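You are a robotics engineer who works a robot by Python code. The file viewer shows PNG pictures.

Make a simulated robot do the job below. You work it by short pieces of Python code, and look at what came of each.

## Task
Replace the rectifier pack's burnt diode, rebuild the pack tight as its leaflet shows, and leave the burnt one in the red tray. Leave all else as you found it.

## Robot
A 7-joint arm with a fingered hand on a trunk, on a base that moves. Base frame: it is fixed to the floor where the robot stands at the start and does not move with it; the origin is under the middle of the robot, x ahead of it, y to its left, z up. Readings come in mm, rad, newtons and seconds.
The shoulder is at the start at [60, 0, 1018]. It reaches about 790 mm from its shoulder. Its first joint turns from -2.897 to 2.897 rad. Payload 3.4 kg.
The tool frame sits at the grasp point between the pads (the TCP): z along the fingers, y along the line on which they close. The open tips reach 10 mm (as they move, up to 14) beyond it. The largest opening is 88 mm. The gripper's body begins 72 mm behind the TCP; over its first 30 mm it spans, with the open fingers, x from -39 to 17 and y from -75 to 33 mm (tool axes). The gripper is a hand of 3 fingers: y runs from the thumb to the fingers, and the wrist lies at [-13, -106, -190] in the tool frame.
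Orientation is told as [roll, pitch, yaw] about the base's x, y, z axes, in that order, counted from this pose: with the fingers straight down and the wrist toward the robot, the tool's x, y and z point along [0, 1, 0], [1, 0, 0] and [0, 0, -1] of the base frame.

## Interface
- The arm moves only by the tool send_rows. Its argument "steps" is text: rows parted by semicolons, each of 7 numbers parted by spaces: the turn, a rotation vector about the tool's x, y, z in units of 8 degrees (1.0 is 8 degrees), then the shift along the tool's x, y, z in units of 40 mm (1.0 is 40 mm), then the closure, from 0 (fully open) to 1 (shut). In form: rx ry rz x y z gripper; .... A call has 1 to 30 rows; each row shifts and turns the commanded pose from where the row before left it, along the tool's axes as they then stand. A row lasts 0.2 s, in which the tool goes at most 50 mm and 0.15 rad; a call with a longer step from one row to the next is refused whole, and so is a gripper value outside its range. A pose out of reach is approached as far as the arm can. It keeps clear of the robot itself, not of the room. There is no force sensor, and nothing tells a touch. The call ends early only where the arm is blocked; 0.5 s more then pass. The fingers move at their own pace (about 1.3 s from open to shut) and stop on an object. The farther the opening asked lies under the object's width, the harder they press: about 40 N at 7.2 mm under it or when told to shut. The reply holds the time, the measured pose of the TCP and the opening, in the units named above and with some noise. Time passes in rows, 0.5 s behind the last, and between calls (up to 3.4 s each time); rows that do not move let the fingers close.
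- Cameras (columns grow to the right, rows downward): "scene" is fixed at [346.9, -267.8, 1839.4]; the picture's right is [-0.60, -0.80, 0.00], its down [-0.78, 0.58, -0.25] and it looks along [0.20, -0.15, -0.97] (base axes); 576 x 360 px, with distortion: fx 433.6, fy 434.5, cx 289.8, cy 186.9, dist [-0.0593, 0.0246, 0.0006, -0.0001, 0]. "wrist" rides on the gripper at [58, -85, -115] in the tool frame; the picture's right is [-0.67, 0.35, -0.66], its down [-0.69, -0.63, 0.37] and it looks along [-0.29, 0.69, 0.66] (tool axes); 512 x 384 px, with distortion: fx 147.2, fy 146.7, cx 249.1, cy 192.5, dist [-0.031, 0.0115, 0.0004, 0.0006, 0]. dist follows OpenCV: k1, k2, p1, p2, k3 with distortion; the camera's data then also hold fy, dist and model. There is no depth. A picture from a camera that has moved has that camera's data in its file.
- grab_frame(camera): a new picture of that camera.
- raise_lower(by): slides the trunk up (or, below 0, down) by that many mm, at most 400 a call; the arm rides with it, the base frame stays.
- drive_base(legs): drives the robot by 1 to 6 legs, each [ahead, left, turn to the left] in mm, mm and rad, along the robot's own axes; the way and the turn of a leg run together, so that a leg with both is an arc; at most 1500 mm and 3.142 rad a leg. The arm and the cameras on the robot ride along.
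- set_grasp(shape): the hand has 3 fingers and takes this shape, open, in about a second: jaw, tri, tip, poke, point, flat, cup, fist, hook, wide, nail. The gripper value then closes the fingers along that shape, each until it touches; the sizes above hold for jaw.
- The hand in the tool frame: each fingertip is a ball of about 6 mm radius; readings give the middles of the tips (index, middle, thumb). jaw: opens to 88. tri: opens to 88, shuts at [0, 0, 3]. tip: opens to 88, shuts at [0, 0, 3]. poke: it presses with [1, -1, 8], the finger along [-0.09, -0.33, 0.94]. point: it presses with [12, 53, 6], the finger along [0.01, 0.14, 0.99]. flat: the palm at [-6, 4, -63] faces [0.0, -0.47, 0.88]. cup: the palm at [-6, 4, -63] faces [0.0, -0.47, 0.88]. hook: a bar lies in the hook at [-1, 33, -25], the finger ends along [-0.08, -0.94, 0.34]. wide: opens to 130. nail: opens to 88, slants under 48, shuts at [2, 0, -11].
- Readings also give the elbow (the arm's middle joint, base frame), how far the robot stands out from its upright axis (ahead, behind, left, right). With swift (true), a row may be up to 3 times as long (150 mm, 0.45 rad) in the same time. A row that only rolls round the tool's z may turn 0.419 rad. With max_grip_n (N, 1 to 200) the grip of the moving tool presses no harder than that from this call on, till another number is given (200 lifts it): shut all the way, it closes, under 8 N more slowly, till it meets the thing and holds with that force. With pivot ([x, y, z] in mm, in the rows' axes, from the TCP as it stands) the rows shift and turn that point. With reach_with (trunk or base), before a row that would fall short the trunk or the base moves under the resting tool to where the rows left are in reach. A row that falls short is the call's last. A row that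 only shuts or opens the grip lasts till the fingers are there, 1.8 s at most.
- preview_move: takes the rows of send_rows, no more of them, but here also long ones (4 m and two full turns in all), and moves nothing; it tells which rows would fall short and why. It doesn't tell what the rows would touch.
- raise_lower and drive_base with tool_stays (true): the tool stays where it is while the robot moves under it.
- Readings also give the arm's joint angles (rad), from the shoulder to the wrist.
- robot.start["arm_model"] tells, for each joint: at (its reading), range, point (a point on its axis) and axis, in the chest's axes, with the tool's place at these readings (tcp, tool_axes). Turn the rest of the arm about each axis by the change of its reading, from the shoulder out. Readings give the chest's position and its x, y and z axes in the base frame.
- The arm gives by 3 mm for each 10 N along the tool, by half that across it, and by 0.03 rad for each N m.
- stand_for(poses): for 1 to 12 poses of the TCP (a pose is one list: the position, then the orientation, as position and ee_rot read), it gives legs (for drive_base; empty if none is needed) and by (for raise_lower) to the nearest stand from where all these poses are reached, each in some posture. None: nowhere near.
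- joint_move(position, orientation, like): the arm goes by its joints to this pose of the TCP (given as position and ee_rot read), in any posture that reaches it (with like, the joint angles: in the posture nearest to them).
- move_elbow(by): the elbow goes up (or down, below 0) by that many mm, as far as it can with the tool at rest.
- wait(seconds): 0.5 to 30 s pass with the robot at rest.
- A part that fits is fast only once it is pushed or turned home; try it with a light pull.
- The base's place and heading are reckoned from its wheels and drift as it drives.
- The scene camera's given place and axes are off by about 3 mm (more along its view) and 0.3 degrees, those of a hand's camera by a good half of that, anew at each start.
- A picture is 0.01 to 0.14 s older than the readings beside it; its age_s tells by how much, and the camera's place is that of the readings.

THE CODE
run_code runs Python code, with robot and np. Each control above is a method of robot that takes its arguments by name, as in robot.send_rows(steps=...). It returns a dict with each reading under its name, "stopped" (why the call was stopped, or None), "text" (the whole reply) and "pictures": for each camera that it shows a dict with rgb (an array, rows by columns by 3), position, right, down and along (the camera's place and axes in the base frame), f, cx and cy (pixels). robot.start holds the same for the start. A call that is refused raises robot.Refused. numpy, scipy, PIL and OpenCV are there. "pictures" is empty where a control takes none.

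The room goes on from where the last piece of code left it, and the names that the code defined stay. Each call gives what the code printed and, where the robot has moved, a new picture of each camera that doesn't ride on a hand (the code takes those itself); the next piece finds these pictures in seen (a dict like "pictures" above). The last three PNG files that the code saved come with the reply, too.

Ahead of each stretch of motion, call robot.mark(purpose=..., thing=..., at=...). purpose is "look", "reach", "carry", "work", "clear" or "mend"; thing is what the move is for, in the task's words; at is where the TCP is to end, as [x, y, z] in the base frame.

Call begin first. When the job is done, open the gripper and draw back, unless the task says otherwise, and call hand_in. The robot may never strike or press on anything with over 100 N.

Request:
begin()

```text
The code runs in /workdir/runs/start0.
t: 0.0
position: [42.5, -339.2, 1036.6]
ee_rot: [0.001, -0.002, 0.001]
width: 87.5
shape: jaw
fingertips: [[5.0, 48.7, 1.9], [-9.4, 50.5, 3.3], [0.3, -50.4, 0.5]]
joint angles: [-0.038, -0.52, -1.609, 1.719, 0.127, 1.405, -1.597]
elbow: [-67.8, -38.5, 1242.7]
trunk travel left (down, up): [-491.0, 99.0]
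robot x, y, heading: [0.2, -3.2, 0.005]
stands out: [245.0, 245.0, 239.0, 387.0]
chest position: [-1.4, 0.0, 1018.0]
chest axes: [[1.0, 0.0, 0.0013], [0.0, 1.0, 0.0], [-0.0013, 0.0, 1.0]]
at 0 s; pictures: scene
```

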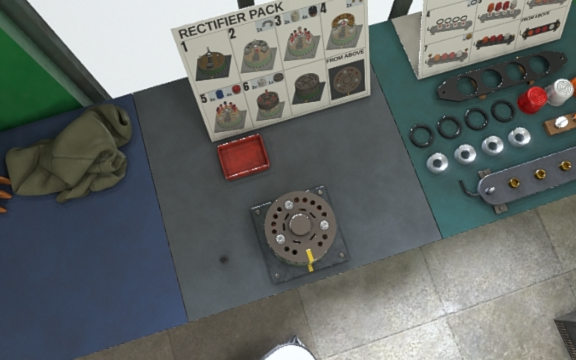

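```python
from PIL import Image
import cv2, json
s=robot.start
print({k:v for k,v in s.items() if k not in('pictures','text')})
p=s['pictures']['scene']
print({k:v for k,v in p.items() if k!='rgb'})
im=Image.fromarray(p['rgb'])
im.crop((160,0,390,150)).resize((1380,900),Image.LANCZOS).save('a.png')
im.crop((200,120,380,300)).resize((1080,1080),Image.LANCZOS).save('b.png')
w=robot.grab_frame(camera='wrist')
print(w.keys())
pw=w['pictures']['wrist']
print({k:v for k,v in pw.items() if k!='rgb'})
Image.fromarray(pw['rgb']).resize((1024,768),Image.LANCZOS).save('c.png')
```

```text
{'stopped': None, 't': 0.0, 'position': [42.5, -339.2, 1036.6], 'ee_rot': [0.001, -0.002, 0.001], 'width': 87.5, 'shape': 'jaw', 'fingertips': [[5.0, 48.7, 1.9], [-9.4, 50.5, 3.3], [0.3, -50.4, 0.5]], 'joint angles': [-0.038, -0.52, -1.609, 1.719, 0.127, 1.405, -1.597], 'elbow': [-67.8, -38.5, 1242.7], 'trunk travel left (down, up)': [-491.0, 99.0], 'robot x, y, heading': [0.2, -3.2, 0.005], 'stands out': [245.0, 245.0, 239.0, 387.0], 'chest position': [-1.4, 0.0, 1018.0], 'chest axes': [[1.0, 0.0, 0.0013], [0.0, 1.0, 0.0], [-0.0013, 0.0, 1.0]], 'arm_model': {'at': [-0.03857, -0.51958, -1.60867, 1.7195, 0.12811, 1.40482, -1.59663], 'range': [[-2.86234, 2.86234], [-1.46608, 2.05949], [-2.56563, 2.56563], [0.03491, 2.56563], [-2.86234, 2.86234], [-2.00713, 2.00713], [-3.00197, 3.00197]], 'point': [[61.1, 0.0, -153.2], [61.3, 0.0, 0.3], [22.6, -1.5, 68.1], [-67.4, -39.3, 225.8], [-76.3, -143.0, 240.5], [-59.7, -351.2, 209.4], [-17.6, -351.2, 153.4]], 'axis': [[-0.0013, 0.0, -1.0], [-0.0385, 0.9993, 0.0001], [-0.495, -0.0192, 0.8687], [0.8689, -0.0045, 0.495], [0.0789, -0.9859, -0.1474], [0.7993, -0.0258, 0.6004], [0.6006, 0.0, -0.7996]], 'slides': [False, False, False, False, False, False, False], 'tcp':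 [46.0, -338.6, 19.4], 'tool_axes': [[0.0001, 1.0, 0.0], [1.0, -0.0001, -0.0015], [-0.0015, 0.0, -1.0]]}}
{'position': array([ 346.9, -267.8, 1839.4]), 'right': array([-0.5981, -0.8015,  0.    ]), 'down': array([-0.775 ,  0.5784, -0.2546]), 'along': array([ 0.204 , -0.1523, -0.967 ]), 'f': 433.6, 'cx': 289.8, 'cy': 186.9, 'fy': 434.5, 'dist': array([-0.0593,  0.0246,  0.0006, -0.0001,  0.    ]), 'model': 'radial', 'age_s': 0.09}
dict_keys(['stopped', 'text', 'taken', 'pictures'])
{'position': array([ -41.6, -280.1, 1152.4]), 'right': array([ 0.3471, -0.67  ,  0.6563]), 'down': array([-0.6292, -0.6853, -0.3669]), 'along': array([ 0.6955, -0.2856, -0.6593]), 'f': 147.2, 'cx': 249.1, 'cy': 192.5, 'fy': 146.7, 'dist': array([-0.031 ,  0.0115,  0.0004,  0.0006,  0.    ]), 'model': 'radial', 'age_s': 0.017}
at 0 s; pictures: a.png, b.png, c.png
```

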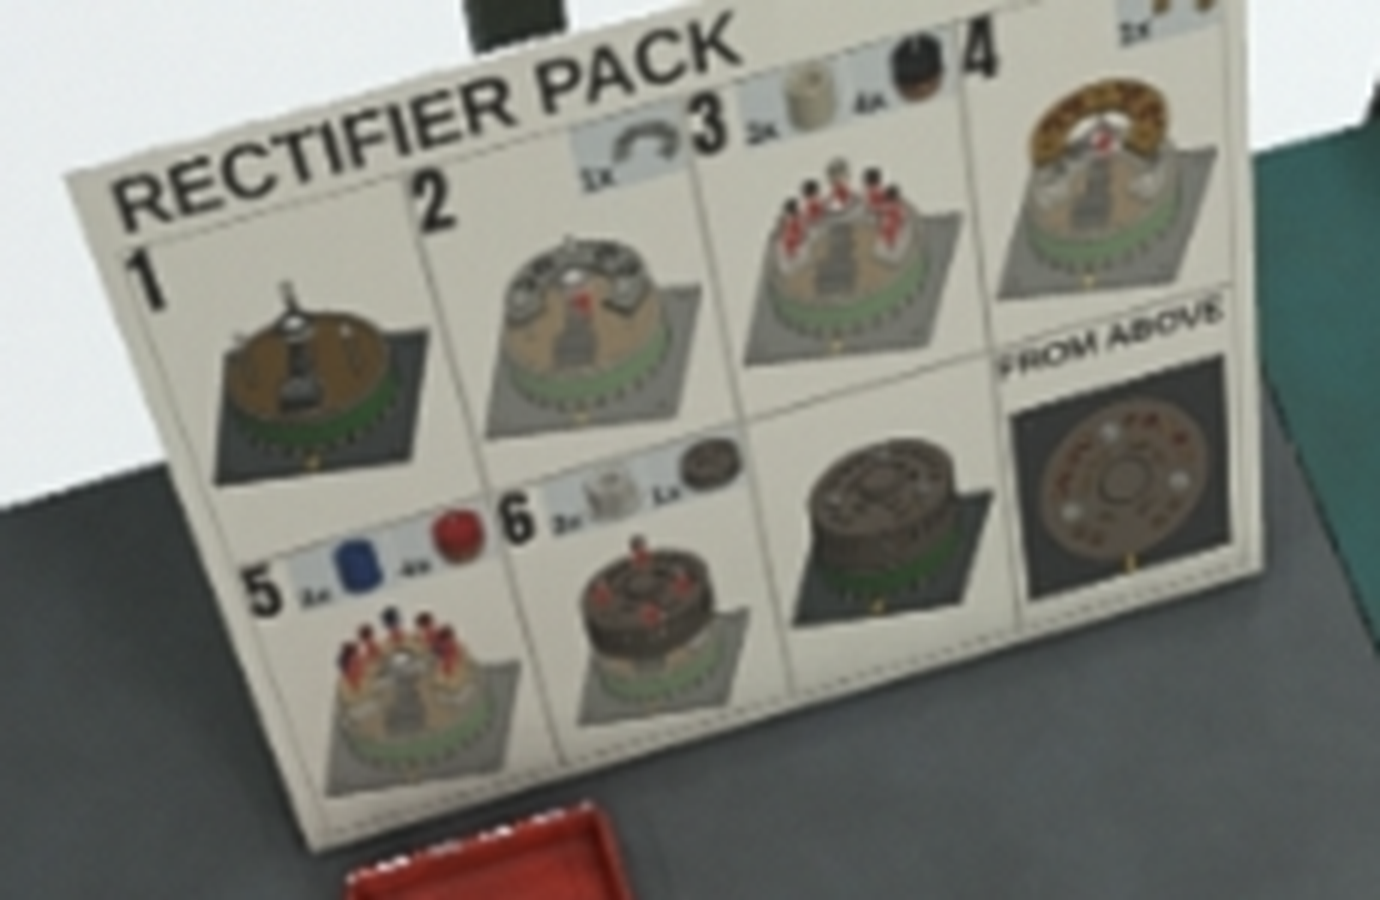

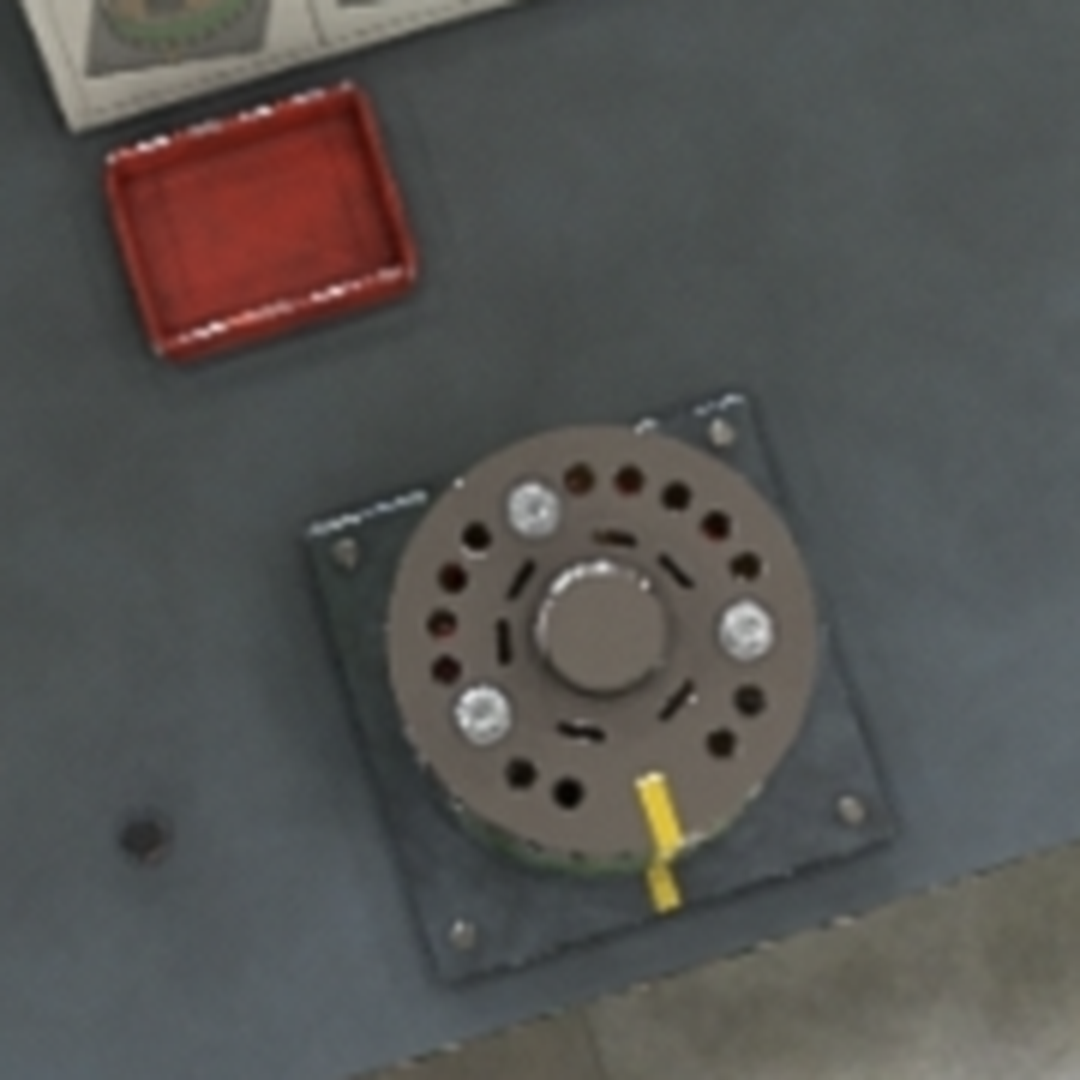

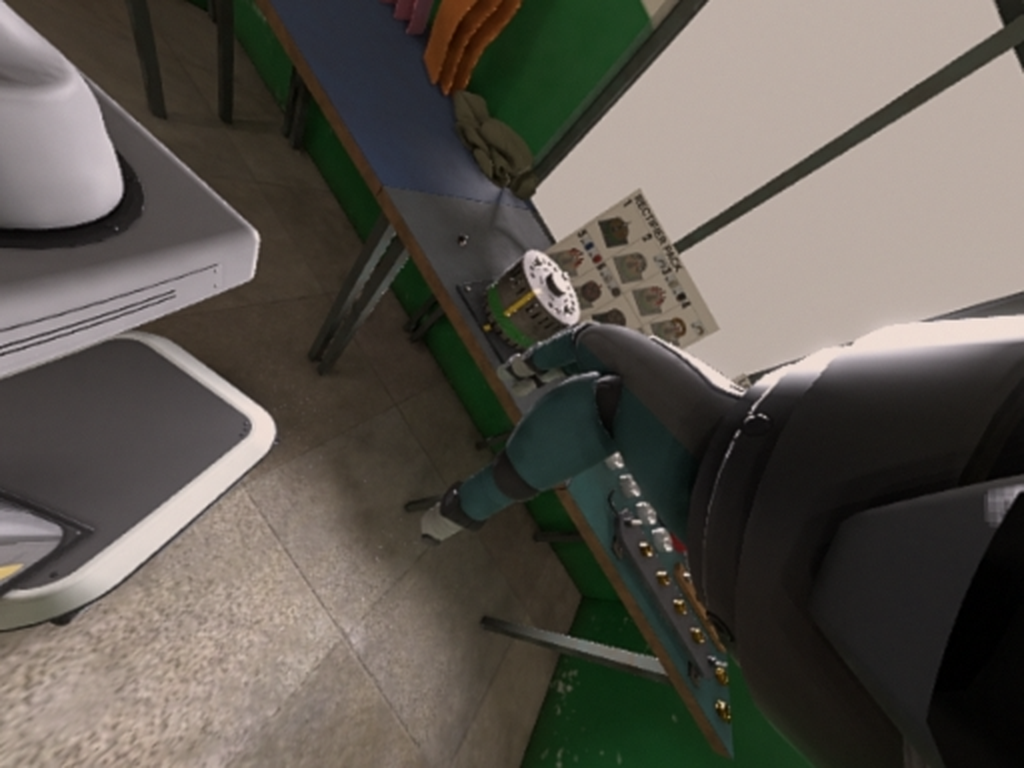

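```python
from scipy.spatial.transform import Rotation as Rot
def grab(cam,n=1):
    acc=None
    for i in range(n):
        p=robot.grab_frame(camera=cam)['pictures'][cam]
        a=p['rgb'].astype(np.float32)
        acc=a if acc is None else acc+a
    p=dict(p); p['rgb']=acc/n
    return p
def KD(p):
    return np.array([[p['f'],0,p['cx']],[0,p['fy'],p['cy']],[0,0,1.]]),np.array(p['dist'],float)
def Rc(p):
    R=np.array([p['right'],p['down'],p['along']],float).T
    u,s_,vt=np.linalg.svd(R); return u@vt
def ray(p,u,v):
    K,D=KD(p)
    n=cv2.undistortPointsIter(np.array([[[u,v]]],float),K,D,None,None,(3,100,1e-9))[0,0]
    d=Rc(p)@np.array([n[0],n[1],1.]); return d/np.linalg.norm(d)
def onz(p,u,v,z):
    d=ray(p,u,v); o=np.array(p['position'],float); return o+d*(z-o[2])/d[2]
def proj(p,P):
    K,D=KD(p); P=np.asarray(P,float); sh=P.shape[:-1]
    c=(P.reshape(-1,3)-np.array(p['position'],float))@Rc(p)
    x=c[:,0]/c[:,2]; y=c[:,1]/c[:,2]; r2=x*x+y*y
    k=1+D[0]*r2+D[1]*r2*r2+D[4]*r2**3
    xd=x*k+2*D[2]*x*y+D[3]*(r2+2*x*x); yd=y*k+D[2]*(r2+2*y*y)+2*D[3]*x*y
    o=np.stack([K[0,0]*xd+K[0,2],K[1,1]*yd+K[1,2]],-1)
    o[c[:,2]<=0]=-1e4
    return o.reshape(sh+(2,))
def tri(obs):
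    A=np.zeros((3,3));b=np.zeros(3)
    for p,u,v in obs:
        d=ray(p,u,v);M=np.eye(3)-np.outer(d,d);A+=M;b+=M@np.array(p['position'],float)
    X=np.linalg.solve(A,b)
    return X,[np.round(proj(p,X)-[u,v],2) for p,u,v in obs]
def crop(p,box,sc,name=None,gam=1.0,grid=0):
    a=np.clip(p['rgb'],0,255).astype(np.float32)
    x0,y0,x1,y1=box
    a=cv2.resize(a[y0:y1,x0:x1],None,fx=sc,fy=sc,interpolation=cv2.INTER_CUBIC)
    a=(255*(np.clip(a,0,255)/255)**gam).astype(np.uint8).copy()
    if grid:
        for x in range((x0//grid+1)*grid,x1,grid):
            X=int((x-x0+.5)*sc); cv2.line(a,(X,0),(X,10),(0,255,255),1); cv2.putText(a,str(x),(X-12,22),0,0.4,(0,255,255),1)
        for y in range((y0//grid+1)*grid,y1,grid):
            Y=int((y-y0+.5)*sc); cv2.line(a,(0,Y),(10,Y),(0,255,255),1); cv2.putText(a,str(y),(12,Y+4),0,0.4,(0,255,255),1)
    if name: Image.fromarray(a).save(name)
    return a
S0=grab('scene',16); W0=grab('wrist',16)
crop(S0,(170,0,380,145),7,'a.png')
crop(S0,(205,170,355,295),8,'b.png',0.8,10)
crop(W0,(210,85,370,200),8,'c.png',0.7,10)
```

```text
at 0 s; pictures: a.png, b.png, c.png
```

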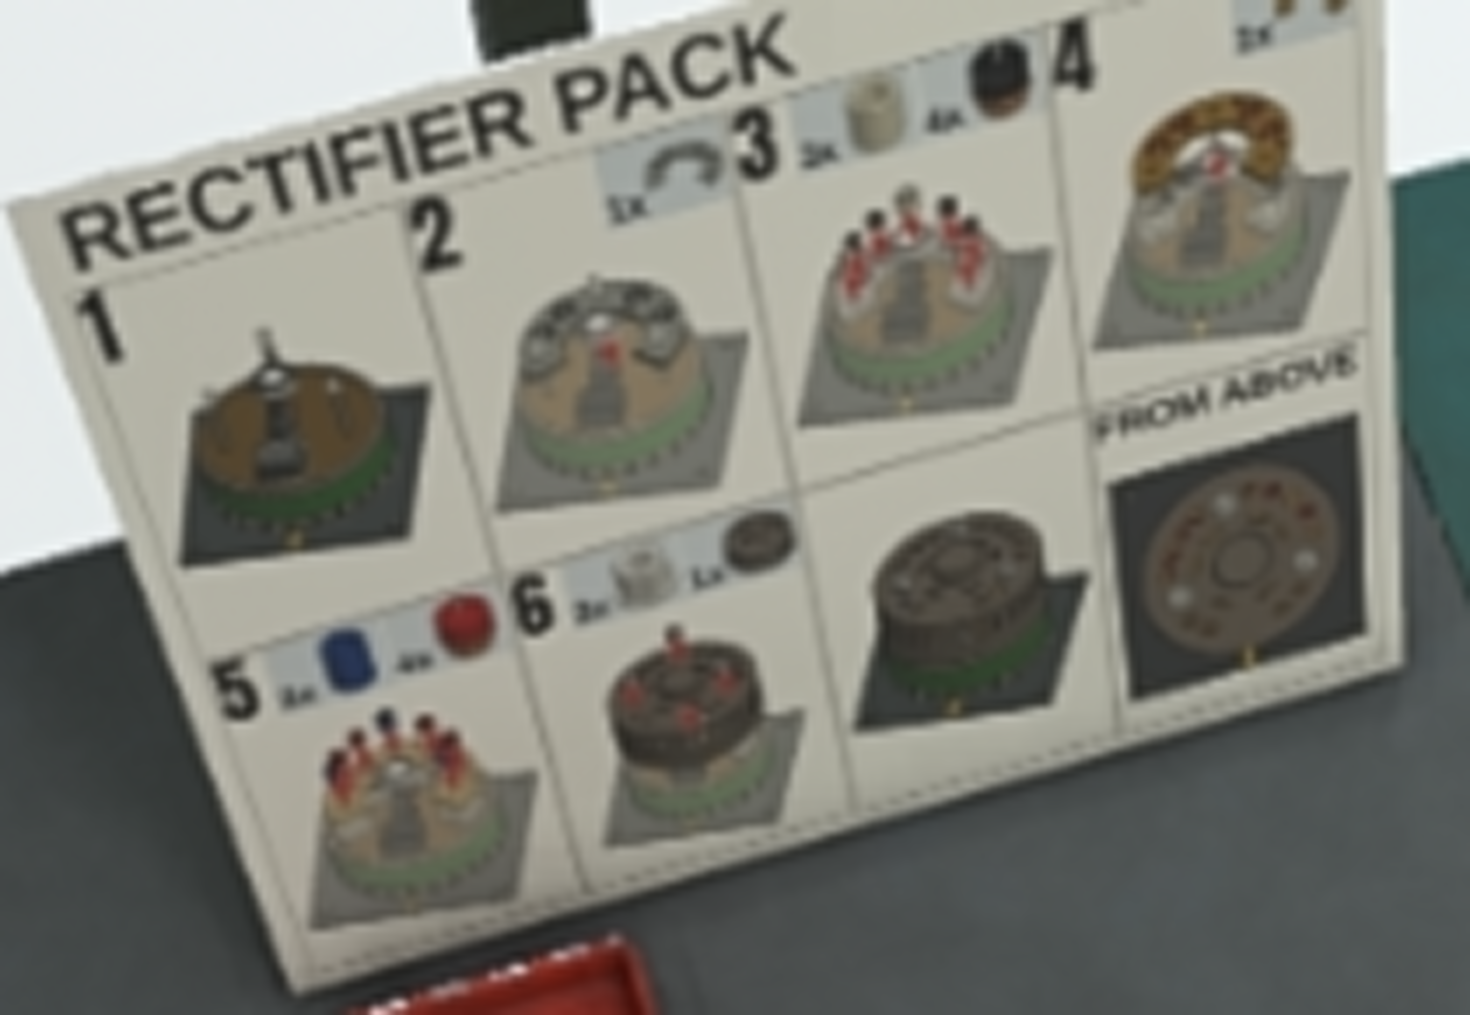

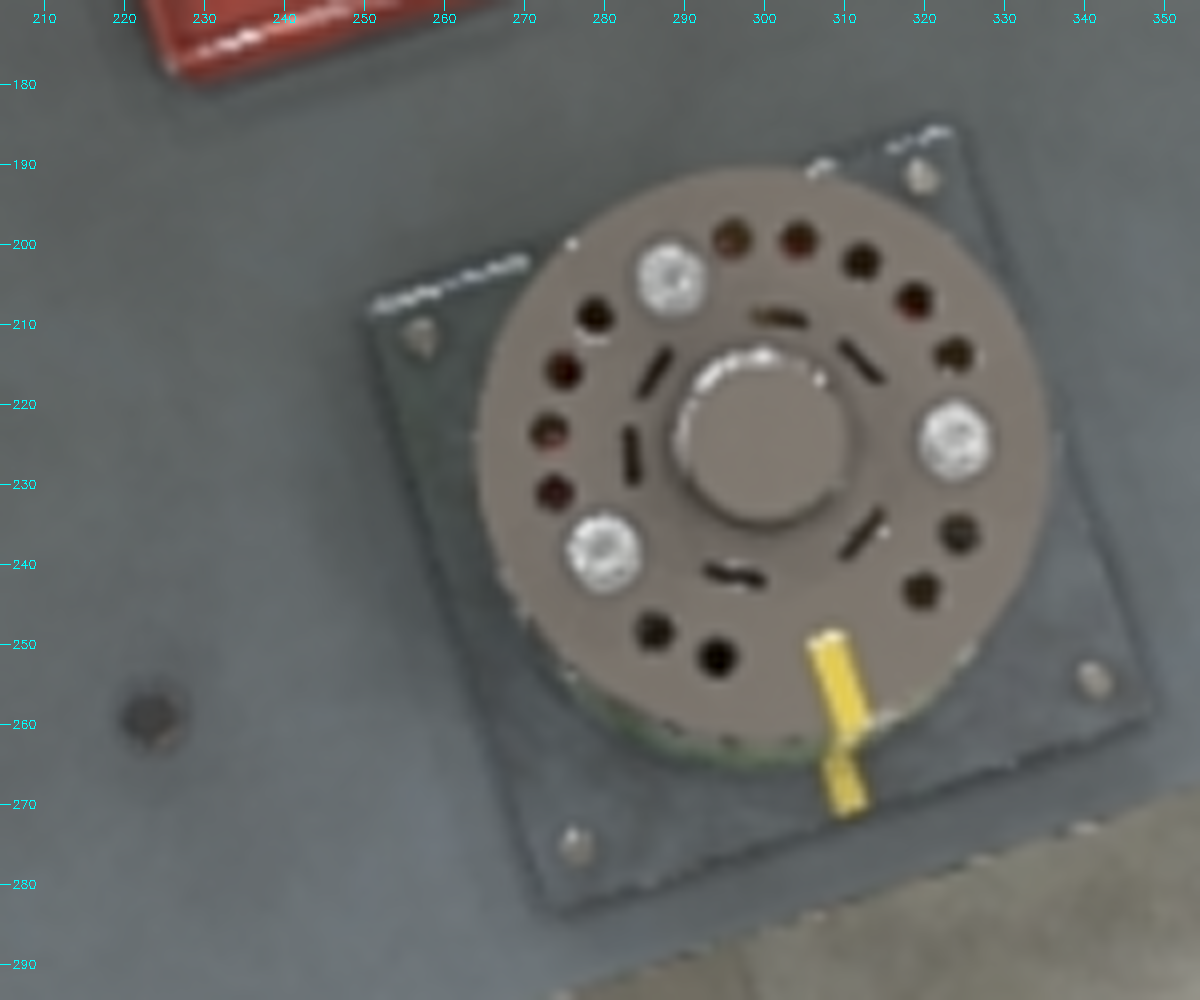

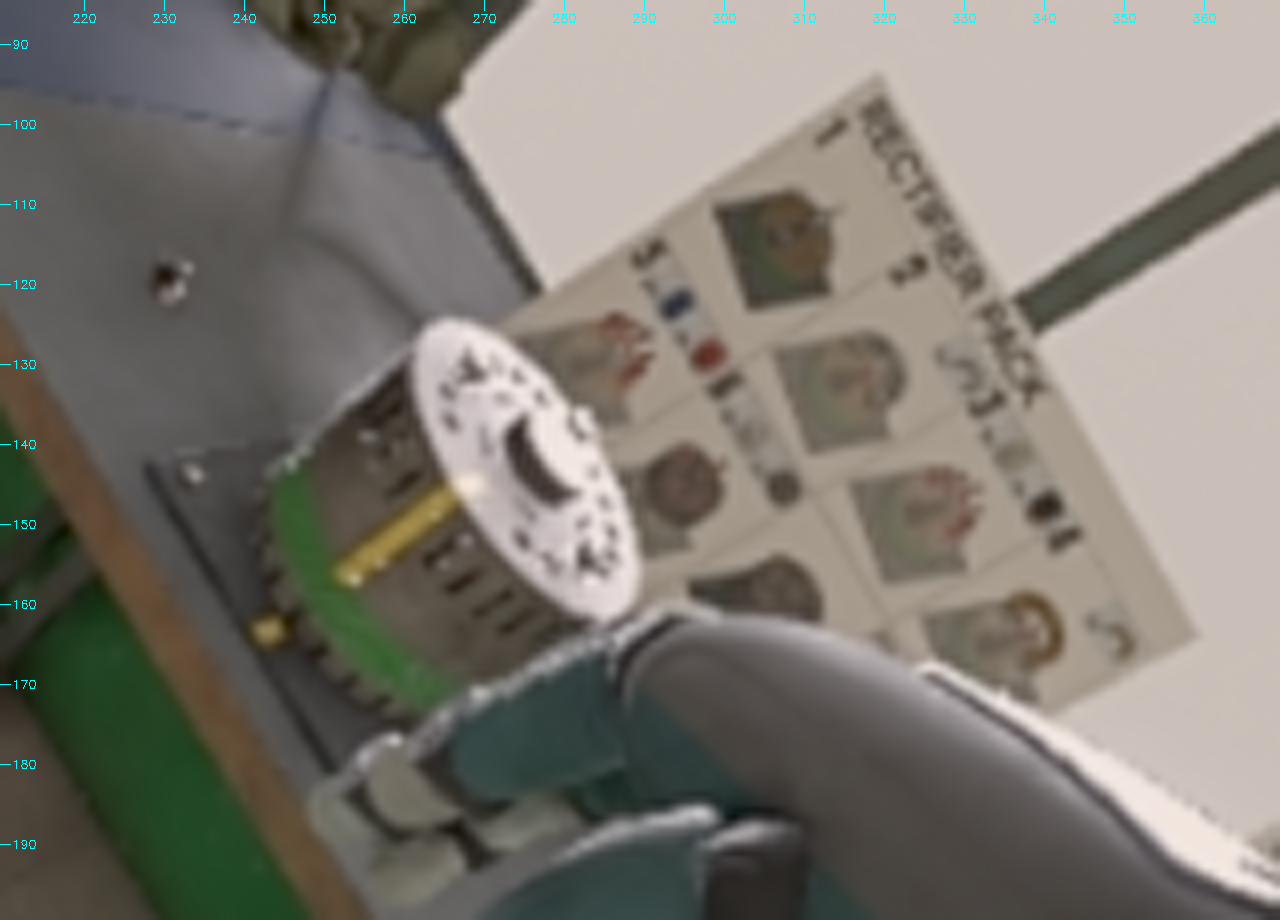

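```python
np.set_printoptions(precision=2,suppress=True,linewidth=160)
print('spare',tri([(S0,223.3,259.2),(W0,230.5,119.8)]))
print('plate corner',tri([(S0,273,283.8),(W0,228,142.3)]))
print('screw',tri([(S0,276.5,275.2),(W0,233.3,143.5)]))
print('yellow base',tri([(S0,310,268),(W0,243,163)]))
print('knob top',tri([(S0,299.8,224),(W0,279,141)]))
print('yellow top',tri([(S0,307.8,249),(W0,270,144.5)]))
print('nut L',tri([(S0,280,238.5),(W0,269,130.5)]))
print('nut R',tri([(S0,323.8,224.5),(W0,284,154)]))
print('nut B',tri([(S0,288.3,204.3),(W0,282.5,136.5)]))
print('leaflet TL',tri([(S0,171,28.8),(W0,319.3,93.5)]))
print('table corner',tri([(S0,188,321),(W0,191,93.7)]))
crop(W0,(150,60,400,300),5,'c.png',0.7,10)
crop(S0,(0,0,576,360),2,'b.png',0.8,20)
```

```text
spare (array([ 513.36, -199.38,  830.74]), [array([-0.34,  0.31]), array([0.19, 0.21])])
plate corner (array([ 399.98, -258.01,  830.8 ]), [array([-0.6,  0.5]), array([0.36, 0.38])])
screw (array([ 410.37, -274.51,  836.8 ]), [array([-1.04,  0.83]), array([0.61, 0.64])])
yellow base (array([ 378.07, -345.46,  834.13]), [array([-1.16,  0.73]), array([0.61, 0.65])])
knob top (array([ 458.53, -374.09,  952.13]), [array([-1.11,  0.63]), array([0.5 , 0.58])])
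yellow top (array([ 408.3 , -356.81,  941.98]), [array([-1.24,  0.74]), array([0.61, 0.7 ])])
nut L (array([ 459.25, -324.35,  947.12]), [array([-0.81,  0.53]), array([0.39, 0.46])])
nut R (array([ 428.25, -414.02,  950.12]), [array([-0.97,  0.46]), array([0.43, 0.49])])
nut B (array([ 505.96, -378.42,  953.93]), [array([-1.61,  0.92]), array([0.69, 0.8 ])])
leaflet TL (array([ 911.97, -387.1 , 1086.63]), [array([-1.75,  1.02]), array([0.49, 0.65])])
table corner (array([448.77, -55.53, 818.7 ]), [array([-0.08,  0.11]), array([0.07, 0.07])])
at 0 s; pictures: c.png, b.png
```

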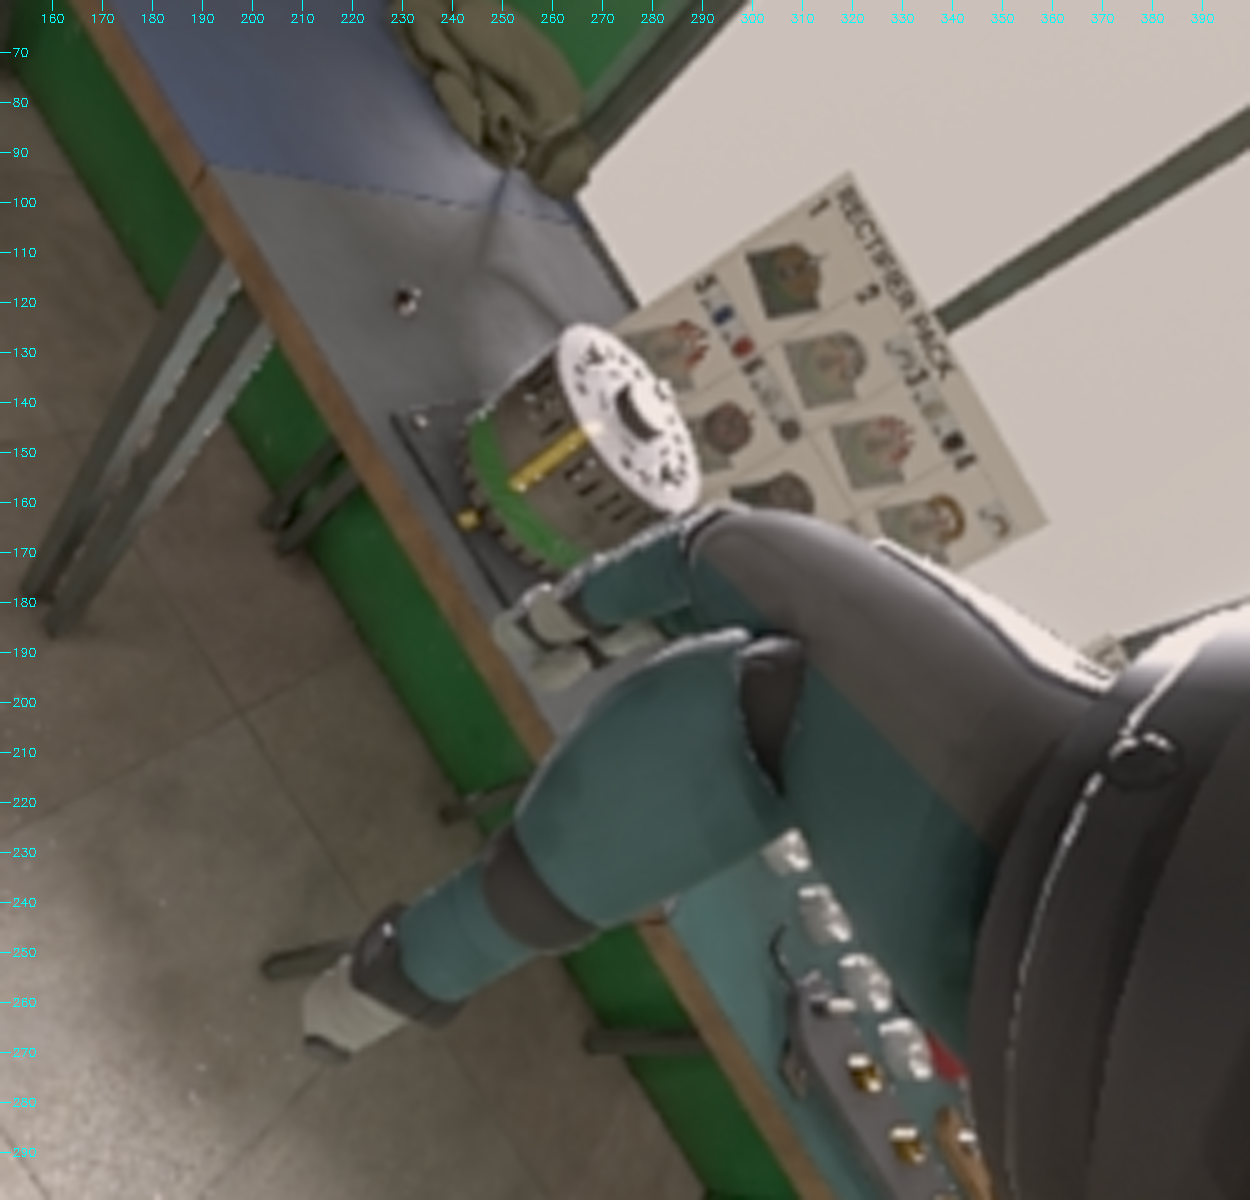

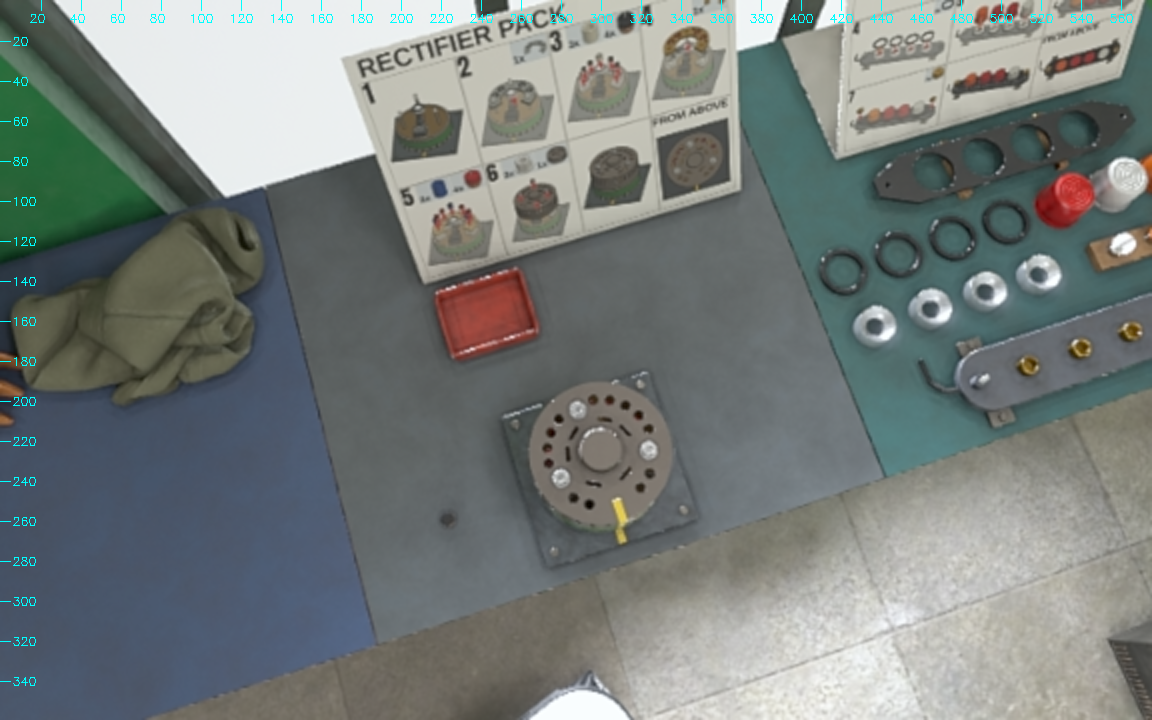

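```python
ZB=820.
A=onz(S0,188,321,ZB);B=onz(S0,442,238,ZB);print(A,B,np.linalg.norm(A-B))
e=(A-B)/np.linalg.norm(A-B); TH=np.arctan2(-e[0],e[1]); print('bench normal heading',np.degrees(TH))
def topview(p,c,z,half,res,name=None,th=None,gam=0.8,grid=50,ret=False):
    th=TH if th is None else th
    n=int(2*half/res); g=(np.arange(n)-(n-1)/2)*res
    fw=np.array([np.cos(th),np.sin(th),0]); lf=np.array([-np.sin(th),np.cos(th),0])
    P=np.array([c[0],c[1],z])+(-g[:,None,None])*fw+(-g[None,:,None])*lf
    uv=proj(p,P).astype(np.float32)
    a=cv2.remap(p['rgb'].astype(np.float32),uv[...,0],uv[...,1],cv2.INTER_CUBIC)
    if ret: return a
    a=(255*(np.clip(a,0,255)/255)**gam).astype(np.uint8).copy()
    if grid:
        for k in range(-int(half//grid),int(half//grid)+1):
            X=int(round(k*grid/res+(n-1)/2))
            cv2.line(a,(X,0),(X,8),(0,255,255),1); cv2.putText(a,str(-k*grid),(X-12,20),0,0.4,(0,255,255),1)
            cv2.line(a,(0,X),(8,X),(0,255,255),1); cv2.putText(a,str(-k*grid),(10,X+4),0,0.4,(0,255,255),1)
            for j in range(-int(half//grid),int(half//grid)+1):
                Y=int(round(j*grid/res+(n-1)/2)); cv2.circle(a,(X,Y),1,(0,255,255),-1)
    if name: Image.fromarray(a).save(name)
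    return a
C0=onz(S0,300,226,938); print(C0)
topview(S0,C0,ZB,450,0.9,'a.png')
topview(S0,C0,938,90,0.2,'b.png',grid=10)
R0=np.array([[0,1,0],[1,0,0],[0,0,-1.]]).T
def Rof(rpy): return Rot.from_euler('xyz',rpy).as_matrix()@R0
def rpyof(R): return Rot.from_matrix(R@R0.T).as_euler('xyz')
print(robot.preview_move(steps='0 0 5 2 1 0 0')['text'])
```

```text
[448.73 -56.08 820.  ] [ 245.35 -643.27  820.  ] 621.4152576287961
bench normal heading -19.104188925509828
[ 456.33 -376.23  938.  ]
every row is in reach
fingertips at the last pose, as now bent (base frame): [[125.0, -286.0, 1035.0], [117.0, -298.0, 1034.0], [46.0, -226.0, 1036.0]]
at 0 s; pictures: scene, a.png, b.png
```

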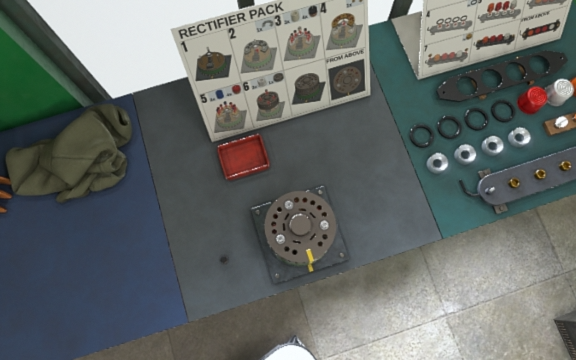

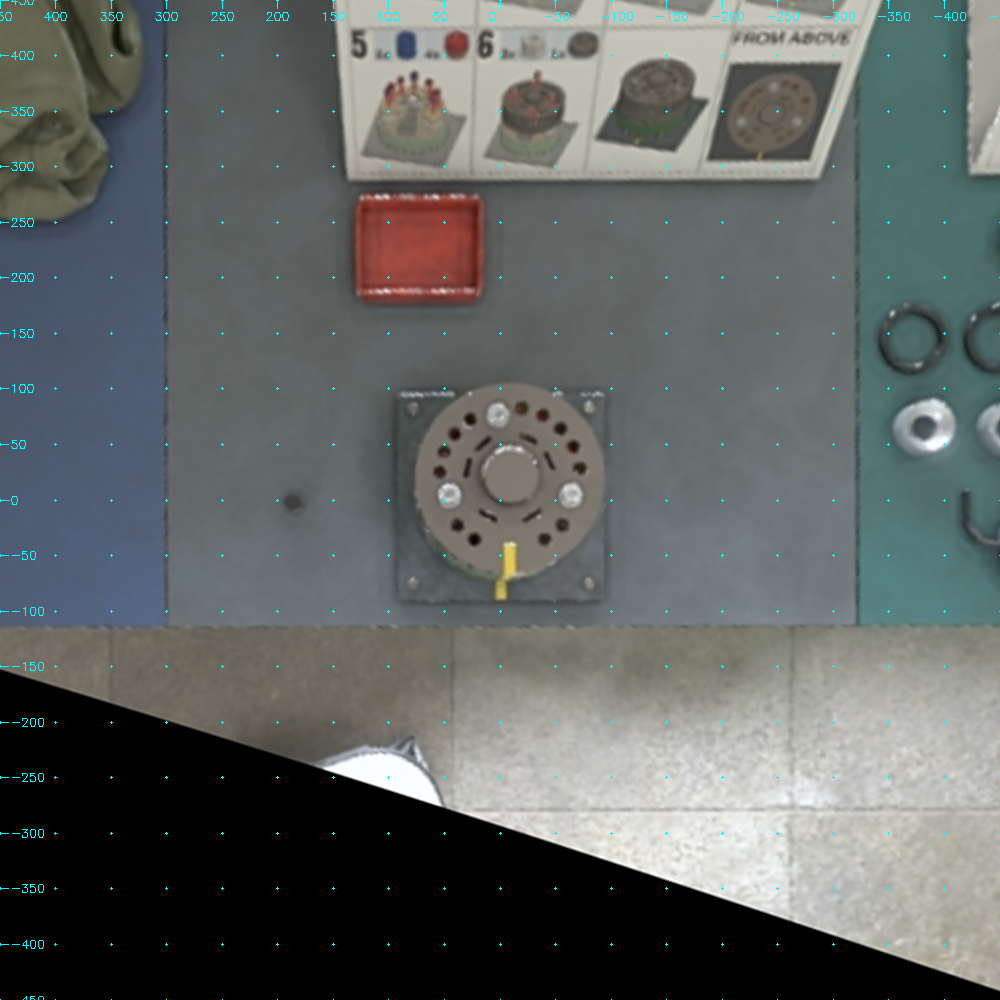

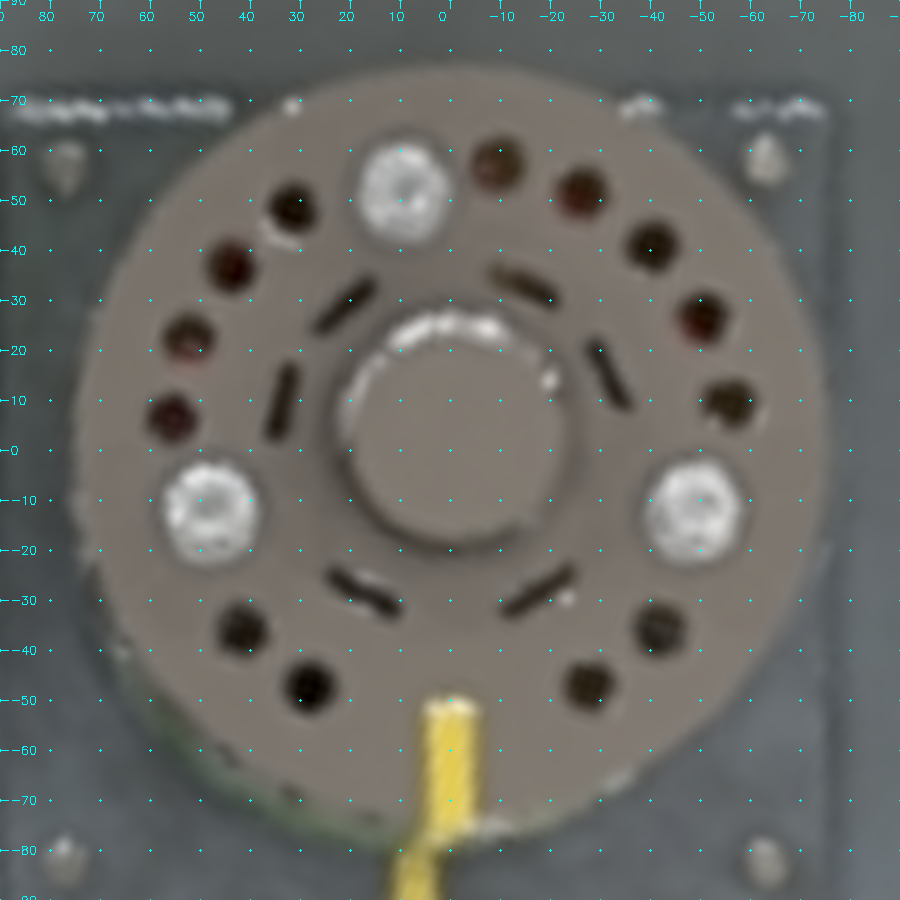

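```python
AM=robot.start['arm_model']
q0=np.array(AM['at']);QR=np.array(AM['range']);PT=np.array(AM['point']);AX=np.array(AM['axis']);AX/=np.linalg.norm(AX,axis=1)[:,None]
T0=np.array(AM['tcp']);TR0=np.array(AM['tool_axes']).T
u,_,vt=np.linalg.svd(TR0);TR0=u@vt
def rodr(a,t):
    K=np.array([[0,-a[2],a[1]],[a[2],0,-a[0]],[-a[1],a[0],0]]);return np.eye(3)+np.sin(t)*K+(1-np.cos(t))*K@K
def fk(q):
    R=np.eye(3);t=np.zeros(3);ps=[];as_=[]
    for i in range(7):
        ps.append(R@PT[i]+t);as_.append(R@AX[i])
        Ri=rodr(AX[i],q[i]-q0[i]);t=t+R@(PT[i]-Ri@PT[i]);R=R@Ri
    return R@T0+t,R@TR0,np.array(ps),np.array(as_)
def ik(p,R,q,it=60,mid=0.05):
    q=q.copy();qm=QR.mean(1);qw=(QR[:,1]-QR[:,0])/2
    for k in range(it):
        P,RR,ps,as_=fk(q)
        e=np.r_[(p-P)/200,Rot.from_matrix(R@RR.T).as_rotvec()]
        J=np.vstack([np.cross(as_,P-ps).T/200,as_.T])
        Ji=J.T@np.linalg.inv(J@J.T+1e-3*np.eye(6))
        g=-mid*((q-qm)/qw)**5*3 if k<it-10 else np.zeros(7)
        dq=Ji@e+(np.eye(7)-Ji@J)@g
        dq*=min(1,0.3/ (np.abs(dq).max()+1e-9))
        q=np.clip(q+dq,QR[:,0]+.02,QR[:,1]-.02)
    P,RR,ps,_=fk(q)
    return q,np.linalg.norm(p-P)+200*np.linalg.norm(Rot.from_matrix(R@RR.T).as_rotvec())
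def yawrange(pc,qs,y0):
    q,er=ik(pc,Rof([0,0,y0]),qs,150)
    if er>1: return None
    out=[]
    for sg in(-1,1):
        qq=q.copy();y=y0
        while abs(y-y0)<5:
            qn,er=ik(pc,Rof([0,0,y+sg*0.1]),qq,25)
            if er>1 or np.abs(qn-qq).max()>0.5:break
            qq=qn;y+=sg*0.1
        out.append(round(np.degrees(y-y0)))
    return out,np.round(q,2)
for d in(547,480,430,380,330):
  for dz in(0,90):
    b=np.radians(-43)
    print(d,dz,yawrange(np.array([61+d*np.cos(b),d*np.sin(b),947-1018-dz]),q0,b))
```

```text
547 0 ([-97, 86], array([-1.5 , -0.92, -1.8 ,  1.55, -1.31,  0.86,  0.7 ]))
547 90 ([-103, 92], array([-1.55, -1.04, -1.95,  1.64, -1.55,  0.72,  0.9 ]))
480 0 ([-132, 126], array([-0.02,  0.33, -0.92,  1.89,  0.66,  0.47, -0.54]))
480 90 ([-132, 138], array([-1.34, -0.89, -1.88,  1.97, -1.63,  0.65,  1.1 ]))
430 0 ([-155, 149], array([ 0.31,  0.04, -0.49,  2.11,  0.13,  0.35, -0.15]))
430 90 ([-189, 195], array([ 0.05,  0.34, -0.79,  2.19,  1.4 ,  0.23, -1.3 ]))
380 0 ([-172, 178], array([ 0.7 , -0.14, -0.09,  2.3 ,  0.04,  0.34, -0.08]))
380 90 ([-292, 206], array([ 0.  ,  0.14, -0.81,  2.4 ,  1.59,  0.12, -1.57]))
330 0 ([-201, 212], array([ 0.86, -0.35,  0.04,  2.48,  0.15,  0.36, -0.18]))
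330 90 None
at 0 s; pictures: none, as the robot has not moved
```

```python
FW=np.array([np.cos(TH),np.sin(TH),0]);LF=np.array([-np.sin(TH),np.cos(TH),0])
tgt=(C0-445*FW)[:2];th=TH
V=np.array([[np.sin(th),-(1-np.cos(th))],[1-np.cos(th),np.sin(th)]])/th
leg=np.linalg.solve(V,tgt);print(tgt,leg)
hp=np.r_[tgt+Rot.from_euler('z',th).as_matrix()[:2,:2]@np.array([42.5,-339.2]),1036.6]
robot.mark(purpose='reach',thing='rectifier pack',at=[float(x) for x in hp])
r=robot.drive_base(legs=[[float(leg[0]),float(leg[1]),float(th)]])
print(r['text'])
W1=grab('wrist',6);crop(W1,(0,0,512,384),2,'a.png',0.8)
```

```text
[  35.84 -230.59] [  73.95 -222.47]
t: 2.4
position: [-30.3, -567.7, 1036.8]
ee_rot: [0.001, -0.001, -0.326]
width: 87.6
shape: jaw
fingertips: [[5.0, 48.7, 1.9], [-9.4, 50.5, 3.3], [0.3, -50.4, 0.5]]
joint angles: [-0.044, -0.48, -1.642, 1.717, 0.171, 1.414, -1.632]
elbow: [-34.3, -250.6, 1249.0]
trunk travel left (down, up): [-490.0, 100.0]
robot x, y, heading: [34.1, -229.8, -0.326]
stands out: [269.0, 256.0, 271.0, 388.0]
chest position: [35.3, -232.9, 1016.2]
chest axes: [[0.9474, -0.3201, 0.0015], [0.3201, 0.9474, -0.0008], [-0.0011, 0.0012, 1.0]]
at 2 s; pictures: scene, a.png
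```

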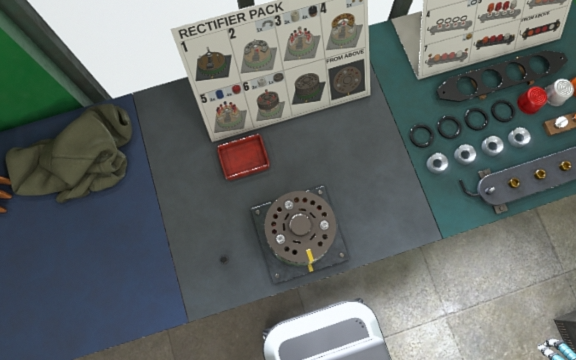

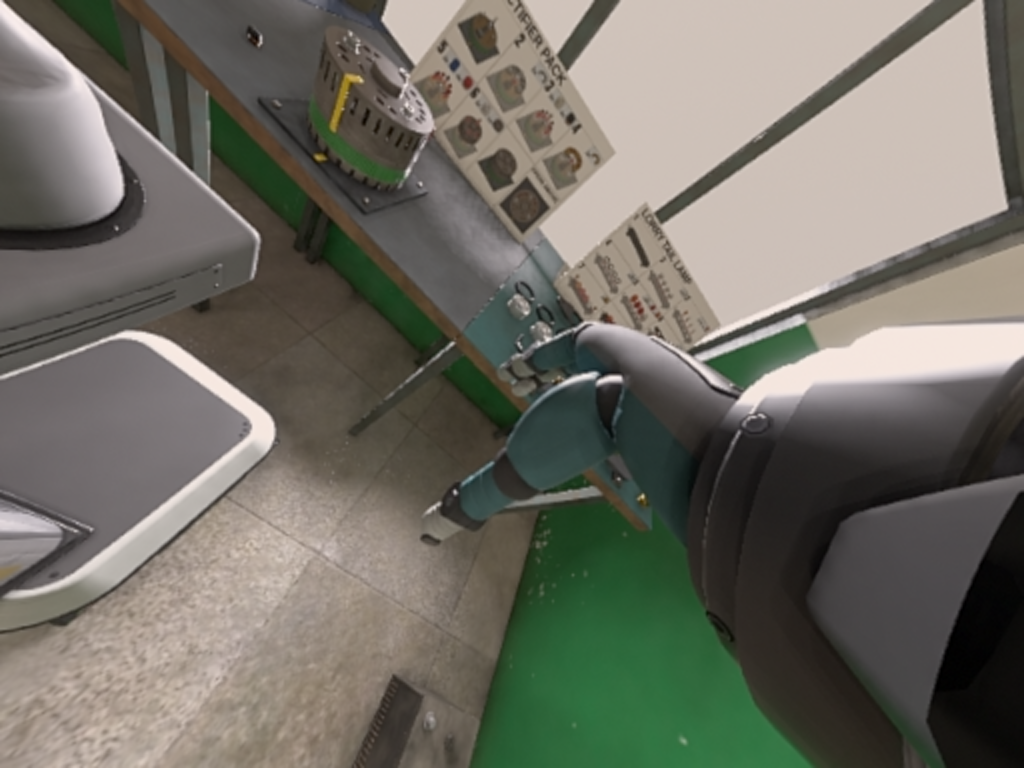

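```python
from scipy.interpolate import PchipInterpolator
def Bw(u,v,z): return np.array([C0[0],C0[1],0])+u*FW+v*LF+np.array([0,0,z])
def wB(P):
    d=np.asarray(P,float)-np.array([C0[0],C0[1],0]); return np.array([d@FW,d@LF,d[2]])
def Ry_(yaw): return Rof([0,0,TH+np.radians(yaw)])
LAST=r
ST={'p':wB(r['position']),'yaw':np.degrees(r['ee_rot'][2]-TH),'g':0.0,'R':Rof(r['ee_rot'])}
def gw(w): return float(np.clip(1-w/88,0,1))
def rows_for(poses):
    p=Bw(*ST['p']);R=ST['R'];out=[]
    for (q,yaw,g,*ex) in poses:
        Rn=Ry_(yaw) if not ex else ex[0]
        rv=Rot.from_matrix(R.T@Rn).as_rotvec();sh=R.T@(Bw(*q)-p)
        out.append(' '.join('%.5f'%x for x in list(np.degrees(rv)/8)+list(sh/40))+' %.4f'%g)
        p=Bw(*q);R=Rn
    return out,R
def status(r):
    P=wB(r['position']);print('t',r['t'],'TCP',P,'cmd',ST['p'],'yaw %.1f cmd %.1f'%(np.degrees(r['ee_rot'][2]-TH),ST['yaw']),'tilt',r['ee_rot'][:2],'w',r['width'],'q',r['joint angles'],'trunk',r['trunk travel left (down, up)'],'STOP '+str(r['stopped']) if r['stopped'] else '')
def send(poses,quiet=False,**kw):
    global LAST
    for i in range(0,len(poses),30):
        ch=poses[i:i+30]
        rows,R=rows_for(ch)
        r=robot.send_rows(steps='; '.join(rows),**kw);LAST=r
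        ST.update(p=np.array(ch[-1][0],float),yaw=ch[-1][1],g=ch[-1][2],R=R)
        if r['stopped']:
            print(r['text']);raise RuntimeError('stopped')
    if not quiet: status(r)
    return r
def path(wps,v=40,w=8.2,start=None,ease=True):
    """wps: (pos,yaw,grip[,speed]); smooth path through them, rows of at most v mm / w deg"""
    s0=start or (ST['p'],ST['yaw'],ST['g'])
    X=[np.r_[s0[0],s0[1],s0[2]]];T=[0]
    for wp in wps:
        x=np.r_[wp[0],wp[1],wp[2]];vv=wp[3] if len(wp)>3 else v
        T.append(T[-1]+max(np.linalg.norm(x[:3]-X[-1][:3])/vv,abs(x[3]-X[-1][3])/w,0.5));X.append(x)
    X=np.array(X);T=np.array(T);f=PchipInterpolator(T,X,axis=0)
    tt=np.linspace(0,T[-1],2000);Y=f(tt)
    vs=np.array([ (wp[3] if len(wp)>3 else v) for wp in wps])[np.clip(np.searchsorted(T,tt[1:])-1,0,len(wps)-1)]
    c=np.maximum(np.maximum(np.linalg.norm(np.diff(Y[:,:3],axis=0),axis=1)/vs,np.abs(np.diff(Y[:,3]))/w),1e-6)
    c=np.r_[0,np.cumsum(c)];L=c[-1]
    if ease and L>2:
        n=int(np.ceil(L+1));inc=np.ones(n);inc[0]=inc[-1]=0.5
    else:
        n=max(1,int(np.ceil(L-1e-3)));inc=np.ones(n)
    ss=np.cumsum(inc)/inc.sum()*L
    Z=f(np.interp(ss,c,tt));Z[-1]=X[-1]
    return [(z[:3],float(z[3]),float(np.clip(z[4],0,1))) for z in Z]
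def preview(poses):
    rows,_=rows_for(poses);print(len(rows),robot.preview_move(steps='; '.join(rows[:30]))['text'])
def mark(purpose,thing,p): robot.mark(purpose=purpose,thing=thing,at=[round(float(x),1) for x in Bw(*p)])
print(ST)
ps=path([([-230,-290,1025],-8,0.2),([-40,-130,995],-25,gw(44))],v=45)
preview(ps)
mark('reach','right nut',[-14,-48,945])
r=send(ps)
print(r['fingertips'])
W2=grab('wrist',8);crop(W2,(0,0,512,384),2,'a.png',0.8)
crop(W2,(130,40,330,240),5,'b.png',0.8,10)
```

```text
{'p': array([-397.17, -340.19, 1036.8 ]), 'yaw': np.float64(0.42576480424498797), 'g': 0.0, 'R': array([[ 0.32,  0.95,  0.  ],
       [ 0.95, -0.32,  0.  ],
       [ 0.  ,  0.  , -1.  ]])}
11 every row is in reach
fingertips at the last pose, as now bent (base frame): [[415.0, -518.0, 993.0], [406.0, -528.0, 992.0], [340.0, -452.0, 994.0]]
t 5.9 TCP [ -39.38 -130.55  995.2 ] cmd [ -40. -130.  995.] yaw -25.1 cmd -25.0 tilt [0.003, -0.002] w 43.0 q [0.45, -0.278, 0.059, 2.253, -0.035, 0.518, 0.082] trunk [-490.0, 100.0] 
[[5.2, 28.6, 3.3], [-9.0, 27.6, 3.2], [-0.9, -28.8, 3.1]]
at 6 s; pictures: scene, a.png, b.png
```

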